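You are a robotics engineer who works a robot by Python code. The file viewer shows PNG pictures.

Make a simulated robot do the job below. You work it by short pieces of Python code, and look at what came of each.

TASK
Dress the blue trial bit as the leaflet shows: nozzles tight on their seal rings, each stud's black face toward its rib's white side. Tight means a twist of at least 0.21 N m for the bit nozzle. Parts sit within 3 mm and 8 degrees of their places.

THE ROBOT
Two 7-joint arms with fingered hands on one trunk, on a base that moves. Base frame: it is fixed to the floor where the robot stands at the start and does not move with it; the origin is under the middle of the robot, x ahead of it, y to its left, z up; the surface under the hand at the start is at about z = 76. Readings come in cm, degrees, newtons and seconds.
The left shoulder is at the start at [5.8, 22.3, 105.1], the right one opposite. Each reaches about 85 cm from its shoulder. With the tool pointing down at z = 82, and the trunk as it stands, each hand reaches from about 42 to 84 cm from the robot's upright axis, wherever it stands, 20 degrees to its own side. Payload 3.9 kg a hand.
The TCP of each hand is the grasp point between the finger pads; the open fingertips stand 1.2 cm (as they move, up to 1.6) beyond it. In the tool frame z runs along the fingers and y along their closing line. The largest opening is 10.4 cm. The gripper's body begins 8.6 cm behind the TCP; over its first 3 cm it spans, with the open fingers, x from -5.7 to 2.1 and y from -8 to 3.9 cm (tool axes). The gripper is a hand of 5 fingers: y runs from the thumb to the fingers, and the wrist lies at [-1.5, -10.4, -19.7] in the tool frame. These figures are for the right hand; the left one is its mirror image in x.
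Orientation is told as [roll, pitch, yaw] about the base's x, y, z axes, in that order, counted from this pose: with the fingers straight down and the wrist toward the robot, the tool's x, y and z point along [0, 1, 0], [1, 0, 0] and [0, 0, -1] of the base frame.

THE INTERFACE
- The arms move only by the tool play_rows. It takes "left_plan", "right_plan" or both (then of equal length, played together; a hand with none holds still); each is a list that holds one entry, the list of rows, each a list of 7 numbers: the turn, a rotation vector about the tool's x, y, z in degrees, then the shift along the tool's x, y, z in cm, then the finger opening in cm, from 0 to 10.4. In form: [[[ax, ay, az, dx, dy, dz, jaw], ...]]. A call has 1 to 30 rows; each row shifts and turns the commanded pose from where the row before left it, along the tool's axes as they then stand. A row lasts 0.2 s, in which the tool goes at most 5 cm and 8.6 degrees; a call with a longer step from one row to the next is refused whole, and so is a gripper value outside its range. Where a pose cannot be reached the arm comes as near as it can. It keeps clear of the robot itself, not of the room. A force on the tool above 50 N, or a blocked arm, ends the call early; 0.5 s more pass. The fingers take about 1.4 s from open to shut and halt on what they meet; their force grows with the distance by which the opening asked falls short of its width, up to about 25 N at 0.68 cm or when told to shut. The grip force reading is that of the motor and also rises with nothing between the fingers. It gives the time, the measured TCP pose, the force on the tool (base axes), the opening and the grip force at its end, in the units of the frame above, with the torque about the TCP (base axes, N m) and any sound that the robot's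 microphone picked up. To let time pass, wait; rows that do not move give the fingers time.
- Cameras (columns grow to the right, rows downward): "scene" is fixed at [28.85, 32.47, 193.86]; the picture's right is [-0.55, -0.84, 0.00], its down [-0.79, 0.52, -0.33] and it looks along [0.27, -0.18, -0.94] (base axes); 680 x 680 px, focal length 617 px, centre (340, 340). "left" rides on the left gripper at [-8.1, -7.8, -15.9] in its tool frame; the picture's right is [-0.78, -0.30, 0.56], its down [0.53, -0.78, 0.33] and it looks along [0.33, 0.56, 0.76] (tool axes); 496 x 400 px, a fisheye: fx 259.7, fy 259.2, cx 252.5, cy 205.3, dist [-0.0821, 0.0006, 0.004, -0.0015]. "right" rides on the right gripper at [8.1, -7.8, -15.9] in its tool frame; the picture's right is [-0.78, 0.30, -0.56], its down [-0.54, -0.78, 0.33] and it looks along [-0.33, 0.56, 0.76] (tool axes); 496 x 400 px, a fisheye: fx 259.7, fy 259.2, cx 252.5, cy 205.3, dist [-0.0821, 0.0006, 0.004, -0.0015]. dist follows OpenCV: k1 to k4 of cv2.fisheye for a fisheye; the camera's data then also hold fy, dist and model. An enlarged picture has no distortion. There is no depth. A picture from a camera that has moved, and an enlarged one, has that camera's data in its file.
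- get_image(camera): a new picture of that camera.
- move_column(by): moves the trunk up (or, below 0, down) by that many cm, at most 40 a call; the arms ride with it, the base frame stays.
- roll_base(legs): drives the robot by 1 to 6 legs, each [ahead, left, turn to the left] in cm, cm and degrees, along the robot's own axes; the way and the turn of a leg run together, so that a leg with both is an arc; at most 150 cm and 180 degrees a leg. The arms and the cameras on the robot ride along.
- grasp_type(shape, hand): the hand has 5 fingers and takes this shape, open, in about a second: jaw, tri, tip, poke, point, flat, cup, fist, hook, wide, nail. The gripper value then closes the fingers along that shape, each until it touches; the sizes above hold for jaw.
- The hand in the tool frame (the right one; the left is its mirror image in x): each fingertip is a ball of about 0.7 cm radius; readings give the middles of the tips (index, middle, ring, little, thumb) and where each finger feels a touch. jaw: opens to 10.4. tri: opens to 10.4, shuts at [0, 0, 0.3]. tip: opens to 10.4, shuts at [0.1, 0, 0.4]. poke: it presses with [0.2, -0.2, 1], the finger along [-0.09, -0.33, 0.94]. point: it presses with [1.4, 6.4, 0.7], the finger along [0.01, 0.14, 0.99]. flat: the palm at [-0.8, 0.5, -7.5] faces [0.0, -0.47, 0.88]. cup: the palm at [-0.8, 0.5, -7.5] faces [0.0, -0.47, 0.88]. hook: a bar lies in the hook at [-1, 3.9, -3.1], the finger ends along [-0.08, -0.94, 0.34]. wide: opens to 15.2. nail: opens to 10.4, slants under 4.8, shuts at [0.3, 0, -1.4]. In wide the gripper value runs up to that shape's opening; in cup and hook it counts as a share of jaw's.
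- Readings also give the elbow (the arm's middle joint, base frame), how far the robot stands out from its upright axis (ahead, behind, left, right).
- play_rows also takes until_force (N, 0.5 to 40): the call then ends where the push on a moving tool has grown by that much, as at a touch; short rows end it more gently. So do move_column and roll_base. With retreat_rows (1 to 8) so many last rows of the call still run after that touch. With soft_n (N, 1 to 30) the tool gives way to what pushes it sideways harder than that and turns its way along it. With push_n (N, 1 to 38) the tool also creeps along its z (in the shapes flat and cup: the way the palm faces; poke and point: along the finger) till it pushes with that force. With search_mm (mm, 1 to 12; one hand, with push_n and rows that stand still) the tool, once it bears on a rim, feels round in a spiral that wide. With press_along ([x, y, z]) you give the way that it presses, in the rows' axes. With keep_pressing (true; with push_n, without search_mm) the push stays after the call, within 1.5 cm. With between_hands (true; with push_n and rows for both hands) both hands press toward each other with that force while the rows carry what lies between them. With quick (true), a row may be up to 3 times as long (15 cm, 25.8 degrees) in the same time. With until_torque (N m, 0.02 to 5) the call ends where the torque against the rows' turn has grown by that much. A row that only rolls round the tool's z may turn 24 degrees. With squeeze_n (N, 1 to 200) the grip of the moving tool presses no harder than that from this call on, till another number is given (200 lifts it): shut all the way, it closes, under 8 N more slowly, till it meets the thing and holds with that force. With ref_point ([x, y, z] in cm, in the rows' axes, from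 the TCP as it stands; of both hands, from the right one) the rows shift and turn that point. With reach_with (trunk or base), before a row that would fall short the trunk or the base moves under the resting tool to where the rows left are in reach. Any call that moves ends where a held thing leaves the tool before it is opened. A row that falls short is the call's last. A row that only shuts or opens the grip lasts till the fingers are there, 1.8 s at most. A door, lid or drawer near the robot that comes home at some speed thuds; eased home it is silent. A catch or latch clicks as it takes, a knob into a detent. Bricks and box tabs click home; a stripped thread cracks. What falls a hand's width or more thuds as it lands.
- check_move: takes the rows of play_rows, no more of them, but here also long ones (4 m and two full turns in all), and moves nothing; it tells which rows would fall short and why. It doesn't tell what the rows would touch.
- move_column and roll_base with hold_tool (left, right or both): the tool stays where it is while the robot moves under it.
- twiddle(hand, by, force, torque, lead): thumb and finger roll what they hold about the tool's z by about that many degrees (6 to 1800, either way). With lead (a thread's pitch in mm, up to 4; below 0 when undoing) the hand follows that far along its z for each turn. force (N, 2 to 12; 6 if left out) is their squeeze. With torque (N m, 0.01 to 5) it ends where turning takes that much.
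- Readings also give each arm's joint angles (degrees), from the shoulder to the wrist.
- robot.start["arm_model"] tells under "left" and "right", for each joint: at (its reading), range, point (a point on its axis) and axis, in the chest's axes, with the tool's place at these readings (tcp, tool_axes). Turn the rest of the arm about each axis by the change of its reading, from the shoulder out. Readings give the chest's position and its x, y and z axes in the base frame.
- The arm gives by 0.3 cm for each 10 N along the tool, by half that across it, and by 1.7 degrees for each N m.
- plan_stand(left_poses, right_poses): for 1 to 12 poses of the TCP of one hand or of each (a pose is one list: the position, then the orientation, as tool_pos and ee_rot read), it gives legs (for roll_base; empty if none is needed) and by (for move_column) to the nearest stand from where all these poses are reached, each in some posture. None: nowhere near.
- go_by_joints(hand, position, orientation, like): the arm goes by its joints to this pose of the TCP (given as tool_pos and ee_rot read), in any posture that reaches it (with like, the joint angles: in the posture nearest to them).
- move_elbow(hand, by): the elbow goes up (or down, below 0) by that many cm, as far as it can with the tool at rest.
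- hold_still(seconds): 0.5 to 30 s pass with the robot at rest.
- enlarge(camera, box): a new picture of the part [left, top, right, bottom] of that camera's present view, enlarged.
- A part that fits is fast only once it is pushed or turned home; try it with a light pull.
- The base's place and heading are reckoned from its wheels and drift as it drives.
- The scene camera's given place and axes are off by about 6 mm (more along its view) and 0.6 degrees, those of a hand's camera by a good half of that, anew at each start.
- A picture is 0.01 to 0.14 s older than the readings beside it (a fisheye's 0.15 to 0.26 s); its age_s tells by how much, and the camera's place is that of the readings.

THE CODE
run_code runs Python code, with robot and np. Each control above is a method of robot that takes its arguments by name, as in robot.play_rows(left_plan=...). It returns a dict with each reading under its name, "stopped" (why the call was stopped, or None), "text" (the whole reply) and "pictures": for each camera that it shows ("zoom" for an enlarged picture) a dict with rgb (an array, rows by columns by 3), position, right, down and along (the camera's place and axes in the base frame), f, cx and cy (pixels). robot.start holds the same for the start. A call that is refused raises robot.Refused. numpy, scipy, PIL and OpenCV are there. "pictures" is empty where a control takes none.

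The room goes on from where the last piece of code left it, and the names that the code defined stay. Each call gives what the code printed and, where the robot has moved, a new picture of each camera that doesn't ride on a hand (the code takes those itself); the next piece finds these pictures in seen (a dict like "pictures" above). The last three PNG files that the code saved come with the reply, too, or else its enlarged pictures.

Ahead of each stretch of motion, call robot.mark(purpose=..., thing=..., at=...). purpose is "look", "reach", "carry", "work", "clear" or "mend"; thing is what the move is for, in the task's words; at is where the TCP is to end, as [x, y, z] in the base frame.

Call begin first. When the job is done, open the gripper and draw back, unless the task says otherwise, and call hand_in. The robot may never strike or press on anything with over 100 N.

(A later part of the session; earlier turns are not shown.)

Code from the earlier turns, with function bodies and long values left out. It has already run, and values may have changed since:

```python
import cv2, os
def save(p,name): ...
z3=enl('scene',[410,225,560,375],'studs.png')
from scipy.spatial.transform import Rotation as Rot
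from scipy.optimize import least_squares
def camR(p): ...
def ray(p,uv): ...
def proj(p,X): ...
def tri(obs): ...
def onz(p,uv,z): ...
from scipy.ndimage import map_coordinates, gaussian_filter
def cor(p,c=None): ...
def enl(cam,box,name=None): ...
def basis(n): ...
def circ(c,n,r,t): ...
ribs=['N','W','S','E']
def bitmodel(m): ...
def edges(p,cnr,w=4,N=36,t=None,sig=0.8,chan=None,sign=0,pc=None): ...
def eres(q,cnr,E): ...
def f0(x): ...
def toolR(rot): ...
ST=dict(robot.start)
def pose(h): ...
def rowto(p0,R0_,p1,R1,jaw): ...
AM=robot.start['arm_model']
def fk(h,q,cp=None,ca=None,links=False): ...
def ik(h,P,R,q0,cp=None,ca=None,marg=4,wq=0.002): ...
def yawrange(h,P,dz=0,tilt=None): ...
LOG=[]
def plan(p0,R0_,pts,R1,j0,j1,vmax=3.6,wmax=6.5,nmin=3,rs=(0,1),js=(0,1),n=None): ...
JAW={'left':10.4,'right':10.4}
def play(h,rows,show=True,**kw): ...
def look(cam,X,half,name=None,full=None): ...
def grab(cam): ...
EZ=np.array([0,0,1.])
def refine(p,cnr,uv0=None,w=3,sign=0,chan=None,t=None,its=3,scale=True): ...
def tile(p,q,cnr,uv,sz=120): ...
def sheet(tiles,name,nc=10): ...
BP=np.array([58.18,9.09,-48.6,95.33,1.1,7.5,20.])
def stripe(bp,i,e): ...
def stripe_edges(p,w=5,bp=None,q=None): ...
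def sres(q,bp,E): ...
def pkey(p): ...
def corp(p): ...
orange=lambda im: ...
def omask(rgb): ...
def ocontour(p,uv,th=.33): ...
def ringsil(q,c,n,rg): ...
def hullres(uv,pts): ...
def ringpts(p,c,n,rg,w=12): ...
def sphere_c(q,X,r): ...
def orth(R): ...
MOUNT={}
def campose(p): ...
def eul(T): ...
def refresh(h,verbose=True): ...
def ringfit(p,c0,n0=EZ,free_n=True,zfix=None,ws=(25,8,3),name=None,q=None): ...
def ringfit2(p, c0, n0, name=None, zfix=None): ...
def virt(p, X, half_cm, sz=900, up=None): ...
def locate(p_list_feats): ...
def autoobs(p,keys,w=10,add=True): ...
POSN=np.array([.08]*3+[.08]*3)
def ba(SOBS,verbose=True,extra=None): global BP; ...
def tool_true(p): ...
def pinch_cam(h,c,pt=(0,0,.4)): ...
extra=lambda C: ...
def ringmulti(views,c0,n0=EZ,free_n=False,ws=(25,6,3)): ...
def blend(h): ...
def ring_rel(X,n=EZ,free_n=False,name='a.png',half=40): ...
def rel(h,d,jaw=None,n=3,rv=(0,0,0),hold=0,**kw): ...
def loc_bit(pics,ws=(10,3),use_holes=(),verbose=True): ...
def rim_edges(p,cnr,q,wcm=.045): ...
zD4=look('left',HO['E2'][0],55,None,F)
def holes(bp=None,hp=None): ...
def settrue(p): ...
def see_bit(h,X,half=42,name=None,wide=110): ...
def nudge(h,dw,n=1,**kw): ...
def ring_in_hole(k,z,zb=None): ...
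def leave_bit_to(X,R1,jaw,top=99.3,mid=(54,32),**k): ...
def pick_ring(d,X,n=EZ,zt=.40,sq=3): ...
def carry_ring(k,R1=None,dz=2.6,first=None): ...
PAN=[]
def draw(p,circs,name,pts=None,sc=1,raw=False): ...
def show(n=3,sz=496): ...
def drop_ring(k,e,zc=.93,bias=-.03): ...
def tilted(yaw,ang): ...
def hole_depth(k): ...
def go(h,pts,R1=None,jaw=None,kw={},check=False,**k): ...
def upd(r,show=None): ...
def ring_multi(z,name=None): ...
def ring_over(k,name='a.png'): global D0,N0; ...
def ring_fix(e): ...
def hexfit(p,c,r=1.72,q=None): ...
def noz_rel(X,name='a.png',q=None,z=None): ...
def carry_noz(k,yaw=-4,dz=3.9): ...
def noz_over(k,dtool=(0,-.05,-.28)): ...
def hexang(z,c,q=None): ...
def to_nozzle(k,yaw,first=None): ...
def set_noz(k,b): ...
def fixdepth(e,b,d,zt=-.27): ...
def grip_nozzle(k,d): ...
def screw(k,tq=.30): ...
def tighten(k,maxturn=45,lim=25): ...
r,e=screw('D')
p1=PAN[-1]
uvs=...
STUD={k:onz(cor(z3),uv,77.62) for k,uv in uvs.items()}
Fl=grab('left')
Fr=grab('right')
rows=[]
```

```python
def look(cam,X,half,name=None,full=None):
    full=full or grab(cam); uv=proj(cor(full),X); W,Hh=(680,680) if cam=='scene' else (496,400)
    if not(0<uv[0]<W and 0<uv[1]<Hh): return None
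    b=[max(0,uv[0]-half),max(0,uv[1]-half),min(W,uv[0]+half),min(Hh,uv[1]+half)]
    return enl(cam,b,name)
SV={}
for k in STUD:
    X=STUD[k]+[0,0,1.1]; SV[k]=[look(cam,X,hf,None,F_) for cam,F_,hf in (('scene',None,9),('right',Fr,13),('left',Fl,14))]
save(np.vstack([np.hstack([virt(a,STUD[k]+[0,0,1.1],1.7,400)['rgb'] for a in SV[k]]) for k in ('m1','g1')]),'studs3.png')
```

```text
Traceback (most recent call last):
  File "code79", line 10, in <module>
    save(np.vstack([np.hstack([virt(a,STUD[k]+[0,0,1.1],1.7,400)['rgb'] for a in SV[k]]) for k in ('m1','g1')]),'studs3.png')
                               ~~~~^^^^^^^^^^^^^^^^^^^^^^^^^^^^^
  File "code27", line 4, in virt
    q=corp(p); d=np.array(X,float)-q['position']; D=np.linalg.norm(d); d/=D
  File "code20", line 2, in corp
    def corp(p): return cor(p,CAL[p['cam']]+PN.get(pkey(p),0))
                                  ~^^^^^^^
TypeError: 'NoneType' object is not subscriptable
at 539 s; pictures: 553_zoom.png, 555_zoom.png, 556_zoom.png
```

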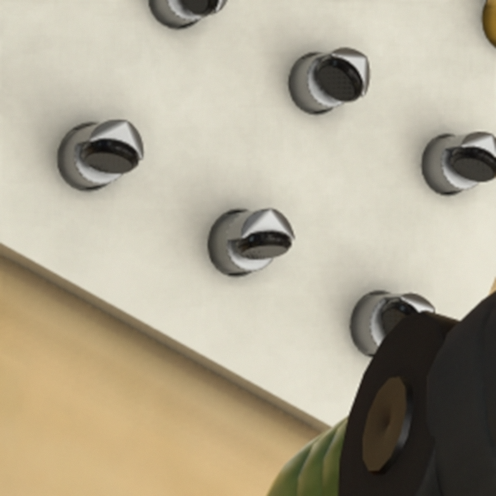

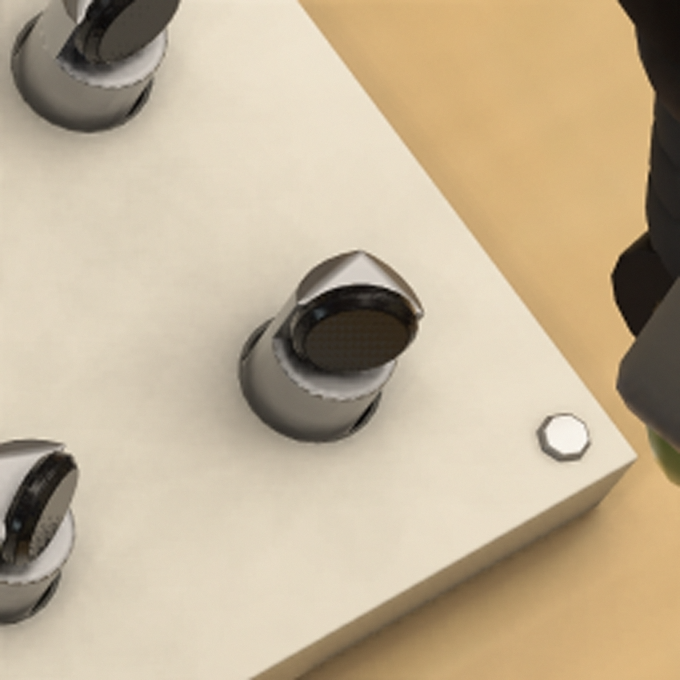

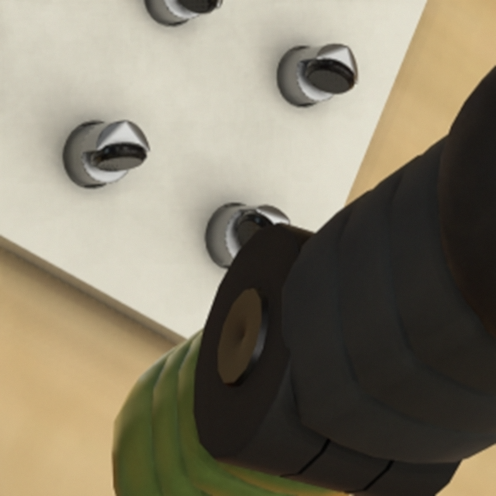

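```python
print({k:[a is not None for a in v] for k,v in SV.items() if v[2] is not None})
SV['m1'][2]=enl('left',[478,100,496,130]) if False else None
VV={k:[virt(a,STUD[k]+[0,0,1.1],1.7,400) for a in SV[k] if a is not None] for k in ('m1','g1')}
save(np.vstack([np.hstack([v['rgb'] for v in VV['g1']]),np.hstack([v['rgb'] for v in VV['m1']]+[virt(zD4 if False else SV['f4'][0],STUD['f4']+[0,0,1.1],1.7,400)['rgb']])]),'studs3.png')
```

```text
{'g1': [True, True, True]}
at 539 s; pictures: studs3.png
```

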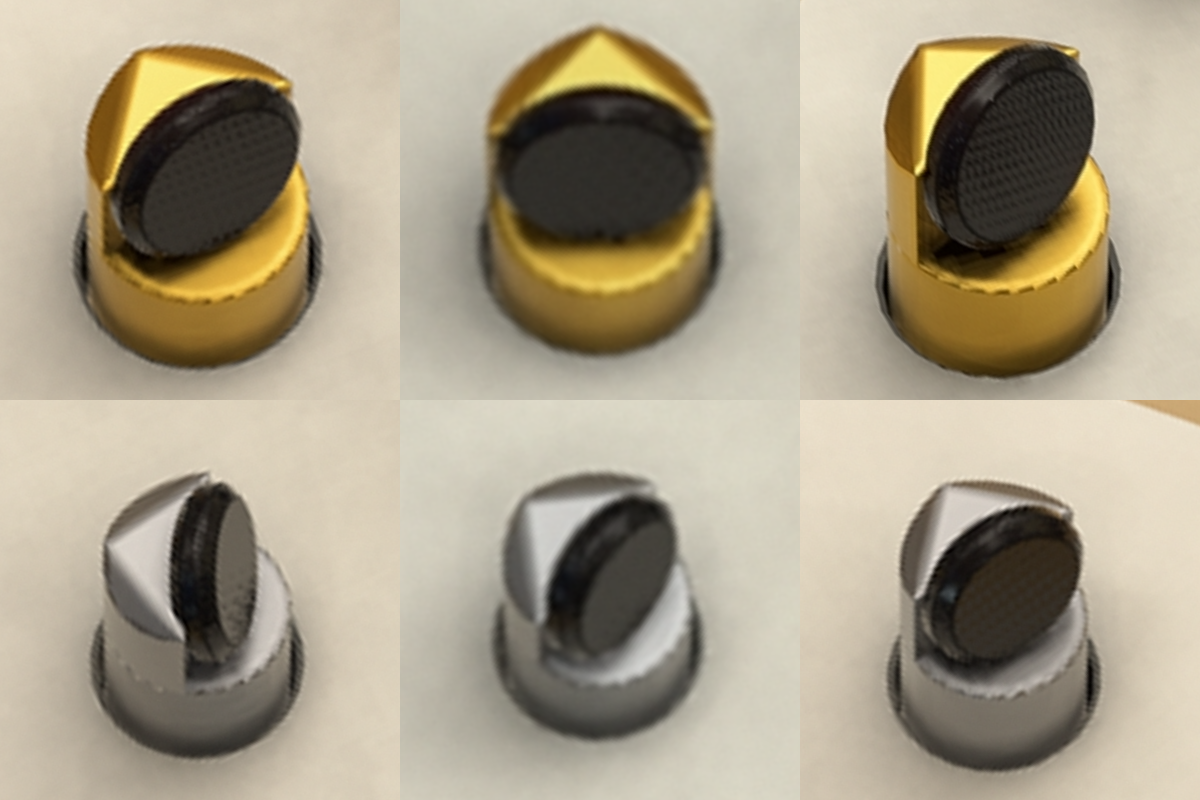

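```python
for k,pts in (('g1',dict(a=[(108,190),(90,130),(122,173)],b=[(291,84),(311,128),(277,50)],apex=[(140,52),(199,30),(122,47)],face=[(220,180),(200,178),(222,155)])),('m1',dict(a=[(184,240),(141,224)],b=[(210,75),(253,88)],apex=[(106,143),(128,97)],face=[(236,172),(228,182)]))):
    o={n:tri(list(zip(VV[k],u))) for n,u in pts.items()}; m=(o['a'][0]+o['b'][0])/2; e=o['b'][0]-o['a'][0]; f=np.cross(e,EZ); f/=np.linalg.norm(f)
    print(k,'axis',m,'width',np.linalg.norm(e).round(2),'facing',np.degrees(np.arctan2(f[1],f[0])).round(1),{n:((v[0]-m)@f,v[0][2],v[1].max()) for n,v in o.items() if n in('apex','face')})
from scipy.spatial import ConvexHull
def studR(yaw,ax=EZ):
    f=np.array([np.cos(np.radians(yaw)),np.sin(np.radians(yaw)),0]); f-=ax*(f@ax); f/=np.linalg.norm(f); return np.stack([f,np.cross(ax,f),ax],1)
def discpts(c,Rs,g):
    # c: point on the axis at the level of the backing's corners; g: fwd, up, radius, thickness, rake
    n=Rs@np.array([np.cos(np.radians(g[4])),0,np.sin(np.radians(g[4]))]); fc=c+Rs@np.array([g[0],0,g[1]]); t=np.linspace(0,2*np.pi,48,endpoint=False)
    return np.vstack([circ(fc,n,g[2]-.08,t),circ(fc-n*.06,n,g[2],t),circ(fc-n*g[3],n,g[2],t)]),fc,n
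def darkpts(p,X,rad=1.0,frac=.42):
    q=corp(p); im=gaussian_filter(p['rgb'].astype(float),(.6,.6,0)); v=im.max(2); uv=proj(q,X); sc=np.linalg.norm(proj(q,X+.1*q['down'])-uv)*10
    th=p.get('th',100); m=cv2.resize(v,None,fx=3,fy=3,interpolation=cv2.INTER_LINEAR)<th
    m=cv2.morphologyEx(m.astype(np.uint8),cv2.MORPH_OPEN,cv2.getStructuringElement(cv2.MORPH_ELLIPSE,(int(sc*.5)|1,)*2))
    cs=[(c[:,0,:]+.5)/3 for c in cv2.findContours(m,cv2.RETR_EXTERNAL,cv2.CHAIN_APPROX_NONE)[0] if len(c)>30]
    C=min(cs,key=lambda c:np.linalg.norm(c.mean(0)-uv)); return C[::max(1,len(C)//90)],sc
def studdraw(v,c,Rs,g,r,L=None):
    P,fc,n=discpts(c,Rs,g); uv=proj(v,P); im=v['rgb'].copy(); hv=uv[ConvexHull(uv).vertices]
    cv2.polylines(im,[(hv*8).astype(np.int32)],True,(255,0,0),1,cv2.LINE_AA,3); cv2.polylines(im,[(uv[:48]*8).astype(np.int32)],True,(255,0,0),1,cv2.LINE_AA,3)
    for X in (c+Rs[:,1]*r,c-Rs[:,1]*r): cv2.drawMarker(im,tuple(int(x) for x in proj(v,X)),(0,255,0),cv2.MARKER_CROSS,7,1)
    for l in (L or []):
        for u in proj(v,circ(c-Rs[:,2]*l,Rs[:,2],r,np.linspace(0,2*np.pi,30))): cv2.circle(im,(int(u[0]),int(u[1])),1,(0,120,255),-1)
    return im
```

```text
g1 axis [ 59.92 -13.44  79.95] width 1.84 facing 156.7 {'apex': (np.float64(-0.9409039807673689), np.float64(79.93652496178547), np.float64(0.04087900254546759)), 'face': (np.float64(0.29018762834758727), np.float64(79.61843264273837), np.float64(0.05087142828025011))}
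m1 axis [ 54.98 -13.16  79.56] width 1.51 facing -159.3 {'apex': (np.float64(-0.7943030710560824), np.float64(79.48647093328766), np.float64(0.04398744029733911)), 'face': (np.float64(0.31845058463945924), np.float64(79.36639789884839), np.float64(0.051620932283710765))}
at 539 s; pictures: none, as the robot has not moved
```

```python
GEO={'g':np.array([.29,-.33,.85,.3,20.]),'s':np.array([.32,-.18,.72,.3,20.])}; RAD={'g':.92,'s':.77}; ZTOP={'g':79.95,'s':79.54}
ty=lambda k:'g' if k[0]=='g' else 's'
def discpts_obs(p,X):
    p['th']=88; return darkpts(p,X)
SP={k:np.r_[STUD[k][:2],180.] for k in STUD}
DO={k:[(corp(p),)+discpts_obs(p,np.r_[STUD[k][:2],ZTOP[ty(k)]-.3]) for i,p in enumerate(SV[k]) if p is not None and not(k=='f4' and i==1)] for k in STUD}
def sres_(k,x,g):
    P=discpts(np.r_[x[:2],ZTOP[ty(k)]],studR(x[2]),g)[0]
    return np.concatenate([hullres(proj(q,P),C)/sc/.02 for q,C,sc in DO[k]]+[(x[:2]-STUD[k][:2])/.03])
def fit1(k,starts):
    ss=[least_squares(lambda x:sres_(k,x,GEO[ty(k)]),np.r_[SP[k][:2],a],loss='cauchy',x_scale=[.02,.02,2]) for a in starts]; SP[k]=min(ss,key=lambda s:s.cost).x
for k in STUD: fit1(k,(150,180,210))
for it in range(2):
    for t_ in 'gs':
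        ks=[k for k in STUD if ty(k)==t_]
        s=least_squares(lambda y:np.concatenate([sres_(k,y[5+3*i:8+3*i],y[:5]) for i,k in enumerate(ks)]),np.r_[GEO[t_],np.concatenate([SP[k] for k in ks])],loss='cauchy',x_scale=np.r_[.02,.02,.02,.02,2,[.02,.02,2]*len(ks)],max_nfev=25)
        GEO[t_]=s.x[:5]
        for i,k in enumerate(ks): SP[k]=s.x[5+3*i:8+3*i]
print(GEO); print({k:v.round(2).tolist() for k,v in SP.items()})
tl=[studdraw(virt(SV[k][j],STUD[k]+[0,0,1.3],1.6,190),np.r_[SP[k][:2],ZTOP[ty(k)]],studR(SP[k][2]),GEO[ty(k)],RAD[ty(k)],[1.05 if ty(k)=='s' else 1.25]) for j in (0,1) for k in STUD]
sheet(tl,'studs3.png',8)
```

```text
{'g': array([ 0.17, -0.36,  0.97,  0.16, 15.54]), 's': array([ 0.11, -0.34,  0.81,  0.06, 20.36])}
{'g1': [59.84, -13.3, 160.12], 'g2': [59.54, -18.38, 181.0], 'g3': [59.22, -23.42, 188.82], 'g4': [58.92, -28.44, 200.99], 'm1': [54.93, -13.17, 200.37], 'm2': [54.62, -18.11, 145.14], 'm3': [54.31, -23.16, 161.72], 'm4': [53.91, -28.14, 173.09], 'f1': [49.9, -12.79, 175.85], 'f2': [49.58, -17.84, 184.52], 'f3': [49.28, -22.88, 198.88], 'f4': [48.93, -27.74, 144.45]}
at 539 s; pictures: studs3.png
```

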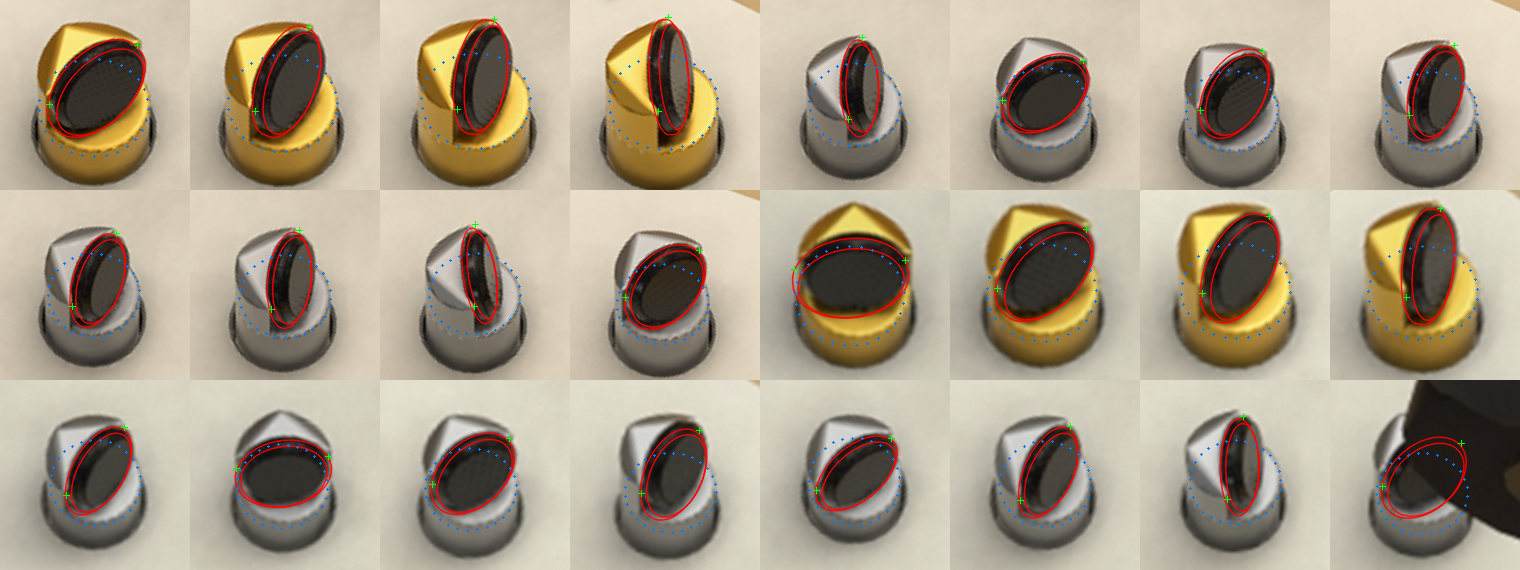

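```python
HO=holes(); PSI={k:(BP[2]+90*i+90) for i,k in enumerate(ribs)}; print(PSI, ST['chest position'],ST['chest axes'])
def handR(Rs,face):
    # tool z down the stud's axis; face='t': thumb on the black face, 'i': index on it
    z=-Rs[:,2]; y=-Rs[:,0] if face=='t' else Rs[:,0]; return np.stack([np.cross(y,z),y,z],1)
def holeRs(k): return studR(PSI[k[0]],HO[k][1])
def ik_all(h,P,R,cp=None,ca=None):
    # all wrist/elbow solutions by sampling; best margin for each wrist branch
    rg=np.array(AM[h]['range']); best={}; rs=np.random.RandomState(0)
    seeds=[]
    for sg in (1,-1):
        for q5,q7 in ((-120,-120),(-60,0),(60,0),(120,120),(-120,120),(120,-120),(0,100),(0,-100)):
            seeds.append([100,35,-75,80,q5,70*sg,q7])
    for s in seeds:
        for mg in (14,5):
            q,e=ik(h,P,R,s,cp,ca,marg=mg)
            if e<.05:
                pts=fk(h,q,cp,ca,True)[2]; b='+' if q[5]>0 else '-'; m=np.minimum(q-rg[:,0],rg[:,1]-q).min()
                if pts[3][2]>97 and m>best.get(b,(0,))[0]: best[b]=(m,q,pts[3])
                break
    return best
import time; t0=time.time()
for h in ('right','left'):
    for k in [r+i for r in 'WSEN' for i in '13']:
        s=''
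        for f in 'ti':
            R=handR(holeRs(k),f); b=ik_all(h,HO[k][0]+HO[k][1]*3,R)
            s+=f' | {f} yaw {eul(R)[2]:.0f}: '+' '.join(f'{x}{v[0]:.0f}(q5 {v[1][4]:.0f},q7 {v[1][6]:.0f})' for x,v in best.items()) if False else f' | {f} yaw {eul(R)[2]:.0f}: '+' '.join(f'{x}m{v[0]:.0f}(q5 {v[1][4]:.0f},q7 {v[1][6]:.0f})' for x,v in b.items())
        print(h,k,s)
        if time.time()-t0>200: break
print(time.time()-t0)
```

```text
{'N': np.float64(41.22797517063739), 'W': np.float64(131.2279751706374), 'S': np.float64(221.2279751706374), 'E': np.float64(311.22797517063736)} [2.24, -0.01, 105.55] [[0.9851, -0.0001, -0.1721], [0.0, 1.0, -0.0005], [0.1721, 0.0005, 0.9851]]
right W1  | t yaw -49:  | i yaw 131: 
right W3  | t yaw -49:  | i yaw 131: 
right S1  | t yaw 41: +m24(q5 -83,q7 -148) -m29(q5 82,q7 32) | i yaw -139: 
right S3  | t yaw 41: +m13(q5 -120,q7 -140) -m13(q5 66,q7 42) | i yaw -139: 
right E1  | t yaw 131:  | i yaw -49: +m10(q5 -96,q7 -67) -m10(q5 88,q7 113)
right E3  | t yaw 131: +m49(q5 -48,q7 95) -m42(q5 119,q7 -79) | i yaw -49: +m19(q5 -106,q7 -29) -m21(q5 76,q7 151)
right N1  | t yaw -139:  | i yaw 41: +m14(q5 -98,q7 -158) -m34(q5 93,q7 22)
right N3  | t yaw -139:  | i yaw 41: +m7(q5 -22,q7 165) -m36(q5 128,q7 -4)
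left W1  | t yaw -49: +m7(q5 -49,q7 165) -m50(q5 107,q7 -5) | i yaw 131: 
left W3  | t yaw -49: +m27(q5 -28,q7 145) -m29(q5 132,q7 -31) | i yaw 131: 
left S1  | t yaw 41: +m28(q5 -90,q7 -72) -m15(q5 78,q7 106) | i yaw -139: +m9(q5 -17,q7 66) -m5(q5 159,q7 -112)
left S3  | t yaw 41: +m20(q5 -117,q7 -57) -m20(q5 64,q7 124) | i yaw -139: +m33(q5 -32,q7 64) -m25(q5 139,q7 -110)
left E1  | t yaw 131:  | i yaw -49: +m5(q5 -36,q7 167) -m50(q5 95,q7 10)
left E3  | t yaw 131:  | i yaw -49: +m30(q5 -108,q7 -142) -m30(q5 66,q7 33)
left N1  | t yaw -139:  | i yaw 41: +m25(q5 -85,q7 -77) -m18(q5 79,q7 102)
left N3  | t yaw -139:  | i yaw 41: 
19.3991641998291
at 539 s; pictures: none, as the robot has not moved
```

```python
def rotm(a,th):
    th=np.asarray(th,float); return Rot.from_rotvec(np.asarray(a)*th[...,None]).as_matrix()
def ang1(a,u,v):
    return np.arctan2(np.cross(u,v)@a,(u*v).sum(-1)-(u@a)*(v@a))
def dec3(Rm,a1,a2,a3,sg):
    # Rm = R(a1,t1) R(a2,t2) R(a3,t3)
    v=Rm@a3; c=a1@a2; al=((v@a1)-c*(a2@a3))/(1-c*c); be=((a2@a3)-c*(v@a1))/(1-c*c); x=np.cross(a1,a2)
    g2=(1-al**2-be**2-2*al*be*c)/(x@x); z=al[:,None]*a1+be[:,None]*a2+sg*np.sqrt(np.maximum(g2,0))[:,None]*x
    t2=ang1(a2,np.broadcast_to(a3,z.shape),z); t1=ang1(a1,z,v); R3=np.swapaxes(rotm(a1,t1)@rotm(a2,t2),1,2)@Rm
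    u=np.cross(a3,a2); u/=np.linalg.norm(u); return np.stack([t1,t2,ang1(a3,np.broadcast_to(u,z.shape),R3@u)],1)
def aik(h,P,R,cp,ca,branch):
    m=AM[h]; A=np.array(m['axis']); A/=np.linalg.norm(A,axis=1)[:,None]; Pt=np.array(m['point']); at=np.array(m['at']); rg=np.array(m['range'])
    Sx,W0,E0=Pt[1],Pt[5],Pt[3]; Rt=ca.T@R@orth(np.array(m['tool_axes'])); W=ca.T@(P-cp)+Rt@(W0-np.array(m['tcp']))
    q4=np.linspace(rg[3,0]+8,rg[3,1],140); Ws=E0+rotm(A[3],np.radians(q4-at[3]))@(W0-E0); dist=np.linalg.norm(Ws-Sx,axis=1); D=np.linalg.norm(W-Sx)
    if D>dist.max() or D<dist.min(): return None
    i0=np.argmax(dist); q=np.interp(-D,-dist[i0:],q4[i0:]); R4=rotm(A[3],np.radians(q-at[3])); w=E0+R4@(W0-E0)-Sx; w/=np.linalg.norm(w); u=(W-Sx)/D
    x=np.cross(w,u); Rb=rotm(x/np.linalg.norm(x),np.arccos(w@u)); Rs=rotm(u,np.radians(np.arange(0,360,4)))@Rb
    wrap=lambda a:(a+180)%360-180
    c=[wrap(np.degrees(dec3(Rs,A[0],A[1],A[2],s))+at[:3]) for s in (1,-1)]; qa=np.where((abs(c[0][:,1]-45)<abs(c[1][:,1]-45))[:,None],c[0],c[1])
    Rw=np.swapaxes(Rs@R4,1,2)@Rt; c=[wrap(np.degrees(dec3(Rw,A[4],A[5],A[6],s))+at[4:]) for s in (1,-1)]; qw=np.where((c[0][:,1]*branch>0)[:,None],c[0],c[1])
    Q=np.c_[qa,np.full(len(qa),q),qw]; El=(Sx+Rs@(E0-Sx))@ca.T+cp; return Q,El
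def margin(h,P,R,cp,ca,branch=None,q7rng=None):
    branch=branch or (1 if h=='right' else -1); o=aik(h,np.array(P,float),R,cp,ca,branch)
    if o is None: return -99,None
    Q,El=o; rg=np.array(AM[h]['range']); lo=rg[:,0].copy(); lo[3]=12; Q=Q.copy()
    if h=='right' and branch==1:
        yw=eul(R)[2]; Q[:,6]=np.where((Q[:,6]>60)&(yw>-20)&(yw<90),Q[:,6]-360,Q[:,6])
    M=np.minimum(Q-lo,rg[:,1]-Q).min(1); M[El[:,2]<100]=-98; i=np.argmax(M); return M[i],Q[i]
cp0=np.array(ST['chest position']); ca0=np.array(ST['chest axes']).T
print(margin('left',*pose('left'),cp0,ca0),ST['left_joint angles'])
def stand(dx,dy,hd,dz):
    Rz=Rot.from_euler('z',hd,degrees=True).as_matrix(); return Rz@cp0+[dx,dy,dz],Rz@ca0
def roll(R,a): return R@Rot.from_euler('y',a,degrees=True).as_matrix()
def report(h,st,modes,gt=0):
    cp,ca=stand(*st); out={}
    for r_ in modes:
        f=modes[r_]
        for i in '123':
            R=handR(holeRs(r_+i),f)
            if i=='3': R=max([roll(R,a) for a in (0,)]+[handR(studR(PSI[r_],(HO[r_+i][1]*w+EZ*(1-w))/np.linalg.norm(HO[r_+i][1]*w+EZ*(1-w))),f) for w in (.5,0)][:gt],key=lambda R:margin(h,HO[r_+i][0]+HO[r_+i][1]*4,R,cp,ca)[0])
            out[r_+i]=int(min(margin(h,HO[r_+i][0]+HO[r_+i][1]*d,R,cp,ca)[0] for d in (1.6,6)))
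    return out
for st in [(0,0,0,0),(0,0,0,10),(8,8,0,10),(12,12,0,15),(10,18,0,15),(15,15,0,20),(8,10,15,15)]:
    cp,ca=stand(*st)
    print(st,report('right',st,dict(W='t',S='t',E='i',N='i'),2),report('right',st,dict(E='t',N='t'),2))
    print('    picks t',[int(margin('right',np.r_[SP[k][:2],80],toolR([0,0,SP[k][2]-180]),cp,ca)[0]) for k in SP],'i',[int(margin('right',np.r_[SP[k][:2],82],toolR([0,0,SP[k][2]]),cp,ca)[0]) for k in SP])
print('left',report('left',(0,0,0,0),dict(W='t',S='t'),2),[int(margin('left',np.r_[SP[k][:2],80],toolR([0,0,SP[k][2]-180]),cp0,ca0)[0]) for k in SP])
```

```text
(np.float64(44.09941958694037), array([ 122.1 ,   40.57, -102.51,   99.57,   74.67,  -70.9 ,   63.36])) [104.7, 40.5, -78.4, 99.7, 64.6, -84.8, 58.4]
(0, 0, 0, 0) {'W1': -99, 'W2': -99, 'W3': -99, 'S1': 22, 'S2': 26, 'S3': 21, 'E1': 9, 'E2': 13, 'E3': 28, 'N1': 12, 'N2': 7, 'N3': -1} {'E1': -99, 'E2': 16, 'E3': 48, 'N1': -99, 'N2': -99, 'N3': -99}
    picks t [38, 39, 42, 16, 35, 31, 31, 31, 23, 21, 23, 21] i [-99, -99, -99, 6, 7, 21, 13, 10, 18, 16, 14, 22]
(0, 0, 0, 10) {'W1': -5, 'W2': -99, 'W3': -99, 'S1': 29, 'S2': 27, 'S3': 22, 'E1': 11, 'E2': 15, 'E3': 27, 'N1': 18, 'N2': 13, 'N3': 1} {'E1': 11, 'E2': 23, 'E3': 49, 'N1': -99, 'N2': -99, 'N3': -99}
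    picks t [31, 28, 33, 23, 27, 30, 23, 22, 20, 16, 26, 22] i [-99, -99, -99, -99, 12, 25, 18, 15, 23, 21, 19, 28]
(8, 8, 0, 10) {'W1': 17, 'W2': 15, 'W3': 5, 'S1': 34, 'S2': 33, 'S3': 32, 'E1': 23, 'E2': 25, 'E3': 26, 'N1': 31, 'N2': 25, 'N3': 12} {'E1': 37, 'E2': 38, 'E3': 41, 'N1': 0, 'N2': -1, 'N3': -99}
    picks t [22, 20, 30, 14, 23, 21, 14, 19, 8, 11, 19, 12] i [22, 18, 17, 17, 21, 30, 23, 19, 26, 23, 21, 28]
(12, 12, 0, 15) {'W1': 22, 'W2': 21, 'W3': 15, 'S1': 22, 'S2': 21, 'S3': 20, 'E1': 26, 'E2': 24, 'E3': 13, 'N1': 27, 'N2': 30, 'N3': 19} {'E1': 42, 'E2': 43, 'E3': 35, 'N1': 12, 'N2': 11, 'N3': 9}
    picks t [11, 13, 26, 18, 18, 10, 3, 17, -5, 7, 22, 0] i [28, 22, 21, 21, 23, 33, 27, 24, 29, 25, 23, 30]
(10, 18, 0, 15) {'W1': 26, 'W2': 26, 'W3': 23, 'S1': 22, 'S2': 19, 'S3': 16, 'E1': 24, 'E2': 22, 'E3': 10, 'N1': 25, 'N2': 18, 'N3': 2} {'E1': 37, 'E2': 38, 'E3': 38, 'N1': 11, 'N2': 11, 'N3': 9}
    picks t [11, 22, 30, 25, 26, 10, 11, 27, 4, 19, 18, 5] i [23, 19, 19, 21, 23, 28, 23, 24, 26, 24, 21, 26]
(15, 15, 0, 20) {'W1': 25, 'W2': 24, 'W3': 19, 'S1': 14, 'S2': 13, 'S3': 13, 'E1': 23, 'E2': 17, 'E3': 6, 'N1': 20, 'N2': 23, 'N3': 23} {'E1': 44, 'E2': 38, 'E3': 28, 'N1': 18, 'N2': 16, 'N3': 15}
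    picks t [0, 10, 23, 21, 16, 0, -1, 17, -8, 9, 19, -7] i [30, 26, 24, 24, 27, 35, 30, 27, 32, 29, 27, 34]
(8, 10, 15, 15) {'W1': 22, 'W2': 23, 'W3': 23, 'S1': 19, 'S2': 17, 'S3': 18, 'E1': 22, 'E2': 21, 'E3': 10, 'N1': 24, 'N2': 27, 'N3': 21} {'E1': 42, 'E2': 42, 'E3': 31, 'N1': 12, 'N2': 10, 'N3': 9}
    picks t [9, 12, 25, 26, 18, 8, 2, 17, -6, 7, 18, -2] i [29, 23, 22, 23, 25, 35, 27, 25, 31, 28, 22, 31]
left {'W1': 50, 'W2': 49, 'W3': 45, 'S1': 26, 'S2': 26, 'S3': 27} [21, 5, -14, -99, 12, 19, 5, -10, 22, 10, -5, 3]
at 539 s; pictures: none, as the robot has not moved
```

```python
C=np.array([r['chest position']+[np.degrees(np.arcsin(r['chest axes'][2][0])),r['trunk travel left (down, up)'][1]] for r in LOG if 'chest position' in r]); C=C[np.argsort(C[:,2])]; print(C[np.linspace(0,len(C)-1,6).astype(int)])
from scipy.optimize import linear_sum_assignment
def evalstand(st,modes,verbose=False):
    cp,ca=stand(*st); pl=report('right',st,modes,2); ks=list(SP); hs=list(pl)
    pk={(k,f):min(margin('right',np.r_[SP[k][:2],z],toolR([0,0,SP[k][2]-180*(f=='t')]),cp,ca)[0] for z in (79.6,86)) for k in ks for f in 'ti'}
    Mx=np.array([[pk[k,modes[hh[0]]] if (hh[1]=='3')==(k[0]=='g') else -200 for k in ks] for hh in hs]); r,c=linear_sum_assignment(np.exp(-Mx/5))
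    if verbose: print(pl,{hs[i]:(ks[j],int(Mx[i,j])) for i,j in zip(r,c)})
    return min(min(pl.values()),Mx[r,c].min())
t0=time.time()
for modes in (dict(W='t',S='t',E='i',N='i'),dict(W='t',S='t',E='t',N='i')):
    for dz in (0,8):
        res=[(evalstand((dx,dy,hd,dz),modes),dx,dy,hd) for dx in (6,9,12) for dy in (4,9,14) for hd in (0,12)]
        res.sort(reverse=True); print(modes,dz,[(int(r[0]),)+r[1:] for r in res[:4]]); evalstand(res[0][1:]+(dz,),modes,True)
print(time.time()-t0)
```

```text
[[  2.44  -0.03 105.09  10.19  22.  ]
 [  2.16   0.06 105.38   9.97  21.6 ]
 [  2.13   0.11 105.51   9.75  22.1 ]
 [  2.17   0.15 105.61   9.76  21.6 ]
 [  2.02   0.07 105.73   9.68  21.6 ]
 [  1.68   0.23 106.37   9.1   21.  ]]
{'W': 't', 'S': 't', 'E': 'i', 'N': 'i'} 0 [(9, 6, 9, 12), (8, 6, 4, 12), (7, 12, 9, 0), (7, 12, 14, 0)]
{'W1': 20, 'W2': 21, 'W3': 18, 'S1': 30, 'S2': 29, 'S3': 27, 'E1': 19, 'E2': 18, 'E3': 16, 'N1': 24, 'N2': 19, 'N3': 9} {'W1': ('m4', 16), 'W2': ('m1', 13), 'W3': ('g2', 21), 'S1': ('m3', 11), 'S2': ('f3', 9), 'S3': ('g3', 25), 'E1': ('f1', 17), 'E2': ('m2', 19), 'E3': ('g4', 19), 'N1': ('f4', 23), 'N2': ('f2', 12), 'N3': ('g1', 15)}
{'W': 't', 'S': 't', 'E': 'i', 'N': 'i'} 8 [(11, 6, 9, 12), (10, 6, 4, 12), (10, 12, 14, 0), (9, 12, 9, 0)]
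{'W1': 23, 'W2': 22, 'W3': 21, 'S1': 27, 'S2': 25, 'S3': 24, 'E1': 22, 'E2': 23, 'E3': 19, 'N1': 31, 'N2': 25, 'N3': 12} {'W1': ('f3', 11), 'W2': ('m1', 14), 'W3': ('g3', 27), 'S1': ('m3', 13), 'S2': ('m4', 18), 'S3': ('g2', 22), 'E1': ('f4', 24), 'E2': ('f1', 23), 'E3': ('g4', 19), 'N1': ('m2', 26), 'N2': ('f2', 17), 'N3': ('g1', 21)}
{'W': 't', 'S': 't', 'E': 't', 'N': 'i'} 0 [(5, 9, 9, 0), (5, 12, 14, 0), (4, 9, 14, 12), (4, 6, 9, 12)]
{'W1': 18, 'W2': 15, 'W3': 6, 'S1': 35, 'S2': 33, 'S3': 32, 'E1': 31, 'E2': 33, 'E3': 40, 'N1': 24, 'N2': 19, 'N3': 9} {'W1': ('m1', 15), 'W2': ('f3', 10), 'W3': ('g3', 27), 'S1': ('m2', 13), 'S2': ('m3', 13), 'S3': ('g2', 23), 'E1': ('m4', 17), 'E2': ('f4', 5), 'E3': ('g4', 11), 'N1': ('f1', 20), 'N2': ('f2', 15), 'N3': ('g1', 16)}
{'W': 't', 'S': 't', 'E': 't', 'N': 'i'} 8 [(7, 9, 9, 0), (7, 12, 14, 0), (6, 9, 14, 12), (6, 6, 9, 12)]
{'W1': 19, 'W2': 16, 'W3': 8, 'S1': 31, 'S2': 30, 'S3': 29, 'E1': 37, 'E2': 38, 'E3': 40, 'N1': 30, 'N2': 24, 'N3': 12} {'W1': ('m1', 17), 'W2': ('m3', 15), 'W3': ('g3', 29), 'S1': ('m2', 15), 'S2': ('f3', 12), 'S3': ('g4', 14), 'E1': ('m4', 19), 'E2': ('f4', 7), 'E3': ('g2', 22), 'N1': ('f2', 20), 'N2': ('f1', 25), 'N3': ('g1', 21)}
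9.809634447097778
at 539 s; pictures: none, as the robot has not moved
```

```python
def gripR(Rs,g):
    # hand with its z down the stud's axis; g: heading of the hand relative to the stud's facing
    return Rs@toolR([0,0,g])
wrap=lambda a:(a+180)%360-180
def options(st):
    cp,ca=stand(*st); pk={}; pl={}
    for k in SP:
        for y in range(-130,45,5):
            R=toolR([0,0,y]); cam=np.r_[SP[k][:2],0]+R@MOUNT['right'][0]
            pk[k,y]=-50 if np.hypot(*(cam[:2]-BP[:2]))<15.5 else min(margin('right',np.r_[SP[k][:2],z],R,cp,ca)[0] for z in (78.9,88))
    for hh in [r+i for r in ribs for i in '123']:
        for y in range(-130,50,5):
            al=abs(wrap(y-PSI[hh[0]]+90))%180; al=min(al,180-al)
            if hh[1]!='1' and al<48: pl[hh,y]=-50; continue
            R=gripR(holeRs(hh),y-PSI[hh[0]])
            if hh[1]=='3': R=orth(R+toolR([0,0,y]))
            pl[hh,y]=min(margin('right',HO[hh][0]+HO[hh][1]*d,R,cp,ca)[0] for d in (1.3,6))
    hs=[r+i for r in ribs for i in '123']; ks=list(SP); Cst=np.full((12,12),1e4); ch={}
    for i,hh in enumerate(hs):
        for j,k in enumerate(ks):
            if (hh[1]=='3')!=(k[0]=='g'): continue
            dl=wrap(PSI[hh[0]]-SP[k][2])
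            for y in range(-130,45,5):
                y2=int(round((y+dl)/5)*5)
                if (hh,y2) in pl:
                    m=min(pk[k,y],pl[hh,y2]); c=100*np.exp(-m/6)+abs(dl)/60+(abs(y+20)+abs(y2+15))/150
                    if c<Cst[i,j]: Cst[i,j]=c; ch[i,j]=(k,y,round(y+dl),int(pk[k,y]),int(pl[hh,y2]))
    r,c=linear_sum_assignment(Cst); return Cst[r,c].sum(),{hs[i]:ch.get((i,j)) for i,j in zip(r,c)}
t0=time.time(); RES={}
for st in [(6,6,0,0),(8,10,0,0),(10,8,0,0),(6,14,0,0),(10,14,0,0),(12,11,0,0)]:
    RES[st]=options(st); print(st,round(RES[st][0],1),min(min(v[3:]) if v else -99 for v in RES[st][1].values()))
best=min(RES,key=lambda s:RES[s][0]); print(best,RES[best][1],time.time()-t0)
```

```text
(6, 6, 0, 0) 10285.3 -99
(8, 10, 0, 0) 189.4 2
(10, 8, 0, 0) 177.1 4
(6, 14, 0, 0) 194.5 1
(10, 14, 0, 0) 170.2 4
(12, 11, 0, 0) 171.5 4
(10, 14, 0, 0) {'N1': ('f4', 40, -63, 25, 21), 'N2': ('f2', 40, -103, 12, 7), 'N3': ('g2', 40, -100, 12, 7), 'W1': ('f3', 40, -28, 19, 27), 'W2': ('m3', 5, -25, 19, 29), 'W3': ('g1', 20, -9, 25, 23), 'S1': ('m2', -65, 11, 18, 26), 'S2': ('m4', -5, 43, 22, 27), 'S3': ('g3', -30, 2, 24, 26), 'E1': ('f1', -105, 30, 15, 23), 'E2': ('m1', -130, -19, 13, 21), 'E3': ('g4', -130, -20, 9, 4)} 9.82302451133728
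at 539 s; pictures: none, as the robot has not moved
```

```python
def options(st):
    cp,ca=stand(*st); pk={}; pl={}; YP=range(-170,50,5)
    for k in SP:
        for y in YP:
            R=toolR([0,0,y]); cam=np.r_[SP[k][:2],0]+R@MOUNT['right'][0]
            pk[k,y]=-50 if np.hypot(*(cam[:2]-BP[:2]))<15.5 else min(margin('right',np.r_[SP[k][:2],z],R,cp,ca)[0] for z in (78.9,88))
    hs=[r+i for r in ribs for i in '123']
    for hh in hs:
        for y in range(-130,55,5):
            al=abs(wrap(y-PSI[hh[0]]+90))%180; al=min(al,180-al)
            if hh[1]!='1' and al<48: continue
            R=gripR(holeRs(hh),y-PSI[hh[0]]); Rs=[(1,R)]
            if hh[1]=='3' and al>=76: Rs+=[(.5,orth(R+toolR([0,0,y]))),(0,toolR([0,0,y]))]
            pl[hh,y]=max((min(margin('right',HO[hh][0]+HO[hh][1]*d,R,cp,ca)[0] for d in (1.3,5))-4*(1-w),w) for w,R in Rs)
    ks=list(SP); Cst=np.full((12,12),1e4); ch={}
    for i,hh in enumerate(hs):
        for j,k in enumerate(ks):
            if (hh[1]=='3')!=(k[0]=='g'): continue
            for dl in (wrap(PSI[hh[0]]-SP[k][2]),(PSI[hh[0]]-SP[k][2])%360):
              for y in YP:
                y2=int(round((y+dl)/5)*5)
                if (hh,y2) in pl:
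                    m=min(pk[k,y],pl[hh,y2][0]); c=40*np.exp(-m/6)+abs(dl)/25+(abs(y+20)+abs(y2+15))/100
                    if c<Cst[i,j]: Cst[i,j]=c; ch[i,j]=(k,y,round(y+dl),int(pk[k,y]),int(pl[hh,y2][0]),pl[hh,y2][1])
    r,c=linear_sum_assignment(Cst); return Cst[r,c].sum(),{hs[i]:ch.get((i,j)) for i,j in zip(r,c)}
t0=time.time(); RES={}
for st in [(7,9,0,0),(9,6,0,0),(8,12,0,0),(10,9,0,0),(12,6,0,0),(10,14,0,0),(12,11,0,0)]:
    RES[st]=options(st); print(st,round(RES[st][0],1),min(min(v[3:5]) if v else -99 for v in RES[st][1].values()))
best=min(RES,key=lambda s:RES[s][0]); print(best,RES[best][1],time.time()-t0)
```

```text
(7, 9, 0, 0) 107.3 4
(9, 6, 0, 0) 124.6 3
(8, 12, 0, 0) 96.2 7
(10, 9, 0, 0) 114.3 3
(12, 6, 0, 0) 121.4 3
(10, 14, 0, 0) 86.2 9
(12, 11, 0, 0) 99.1 9
(10, 14, 0, 0) {'N1': ('f4', 45, -58, 25, 22, 1), 'N2': ('f2', 45, -98, 13, 9, 1), 'N3': ('g4', -170, 30, 16, 17, 0), 'W1': ('m2', 15, 1, 17, 35, 1), 'W2': ('m3', 5, -25, 19, 30, 1), 'W3': ('g1', 20, -9, 25, 14, 1), 'S1': ('f3', 30, 52, 18, 21, 1), 'S2': ('m4', -5, 43, 22, 27, 1), 'S3': ('g2', -30, 10, 22, 23, 1), 'E1': ('m1', -95, 16, 15, 22, 1), 'E2': ('f1', -170, -35, 15, 23, 1), 'E3': ('g3', -170, -48, 12, 14, 0)} 14.865065574645996
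at 539 s; pictures: none, as the robot has not moved
```

```python
for st in [(10,18,0,0),(13,16,0,0),(12,20,0,0)]:
    RES[st]=options(st); print(st,round(RES[st][0],1),min(min(v[3:5]) if v else -99 for v in RES[st][1].values()))
best=min(RES,key=lambda s:RES[s][0]); print(best,RES[best][1])
z,zb=see_bit('left',HO['D'][0])
park=np.array([43,33,103.])
robot.mark(purpose='clear',thing='bit nozzle',at=list(park))
play('left',[[0,0,0,0,0,0,3.6]])
P=pose('left')[0]
go('left',[P+[0,0,3],P+[-2,3,8],park],toolR([0,0,-45]),jaw=4,check=True,rs=(.15,1))
zs=enl('scene',[292,262,424,394]); print([hexang(zs,HO[k][0]+[0,0,1.88]) for k in 'ABCD']); PAN.append(zs['rgb']); PAN.append(grab('left')['rgb'][:,48:448]); show(2)
```

```text
(10, 18, 0, 0) 85.4 10
(13, 16, 0, 0) 86.7 11
(12, 20, 0, 0) 91.1 7
(10, 18, 0, 0) {'N1': ('f4', 45, -58, 27, 22, 1), 'N2': ('f1', 35, -100, 10, 10, 1), 'N3': ('g4', -170, 30, 19, 11, 0), 'W1': ('m2', 10, -4, 20, 33, 1), 'W2': ('m3', 0, -30, 22, 29, 1), 'W3': ('g1', 15, -14, 23, 18, 1), 'S1': ('m1', 20, 41, 17, 25, 1), 'S2': ('f3', 25, 47, 22, 24, 1), 'S3': ('g2', -40, 0, 25, 19, 1), 'E1': ('f2', -80, 47, 12, 17, 1), 'E2': ('m4', -170, -32, 17, 19, 1), 'E3': ('g3', -170, -48, 16, 13, 0)}
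   loc [-0.03  0.02  0.05 -0.08 -0.12 -0.1 ] n [73, 0] 123 res 0.34
   true TCP [58.73 16.29 95.04] [-0.01  0.36  0.58]
left t 540.9 pos [58.74, 16.25, 95.01] rot [0.0, 0.5, 0.0] F [0.1, -0.6, 0.2] T [0.0, 0.0, -0.01] open 3.64 gf 0.0
    left_mean force: [1.07, 0.36, -0.32]
left t 544.3 pos [42.99, 32.93, 102.84] rot [0.4, 0.0, -44.9] F [-0.1, -0.9, -0.5] T [-0.01, -0.02, 0.02] open 3.95 gf 0.2
   rows 12 err [-0.01 -0.07 -0.16] [ 0.28 -0.28  0.1 ] q [106.8, 78.0, -62.1, 108.3, 109.6, -85.5, -9.0]
[np.float64(20.75), np.float64(14.5), np.float64(21.0), np.float64(9.25)]
at 544 s; pictures: scene, pan.png
```

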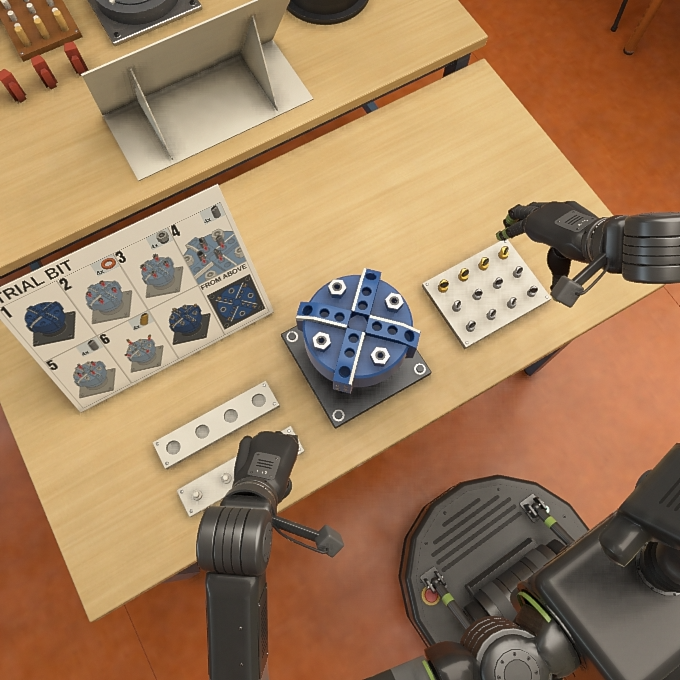

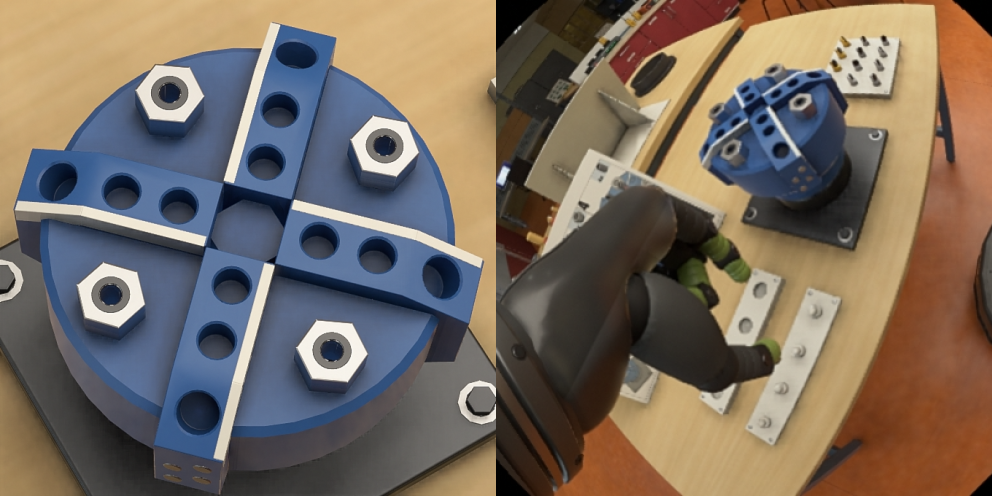

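```python
robot.mark(purpose='reach',thing='stud',at=[57.3,4.6,114.6])
r=upd(robot.roll_base(legs=[[11,16,0]]),'right'); print(r['robot x, y, heading'],r['chest position'])
r=upd(robot.grasp_type(shape='tip',hand='right'),'right'); JAW['right']=10.4; print(np.array(r['right_fingertips']),r['left_tool_pos'],r['left_ee_rot'])
Fr=grab('right');Fl=grab('left')
zr=look('right',[58.4,9.3,95],100,None,Fr); zl=look('left',[58.4,9.3,95],58,None,Fl)
for z in (zr,zl):
    PO=POSN.copy(); POSN[:]=[.4]*3+[.5]*3; loc_bit([z],ws=(20,6,3)); POSN[:]=PO
    P,T=campose(z); P2,T2=tool_true(z); print(z['cam'],P2-P,eul(T2)-eul(T)); draw(corp(z),[HO[k] for k in HO if k[-1] in '123'],'a.png',raw=True)
show(2)
```

```text
right t 546.3 pos [57.5, 5.03, 114.52] rot [-0.2, 0.2, 0.0] F [0.0, 0.2, -0.1] T [0.01, -0.01, 0.03] open 10.34 gf 0.0
[11.29, 16.06, 0.0] [13.49, 16.47, 104.97]
right t 547.2 pos [57.57, 4.84, 114.42] rot [-0.1, 0.2, -0.1] F [1.1, 0.0, -0.3] T [-0.01, 0.02, 0.0] open 9.76 gf 0.1
[[-0.02  5.81  0.16]
 [-0.84 -0.34 -4.33]
 [-2.56 -0.65 -5.  ]
 [-3.68 -0.98 -5.54]
 [-0.04 -5.86  0.21]] [54.28, 49.22, 102.87] [-0.1, -0.1, -45.0]
   loc [-0.15  0.07  0.04  0.16  0.18 -0.26] n [80] 0 res 0.14
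right [-0.2  -0.09  0.23] [ 0.08 -0.07  0.14]
   loc [ 0.12  0.1   0.05  0.15  0.01 -0.07] n [74] 0 res 0.16
left [-0.15  0.01 -0.03] [0.09 0.03 0.14]
at 548 s; pictures: scene, pan.png
```

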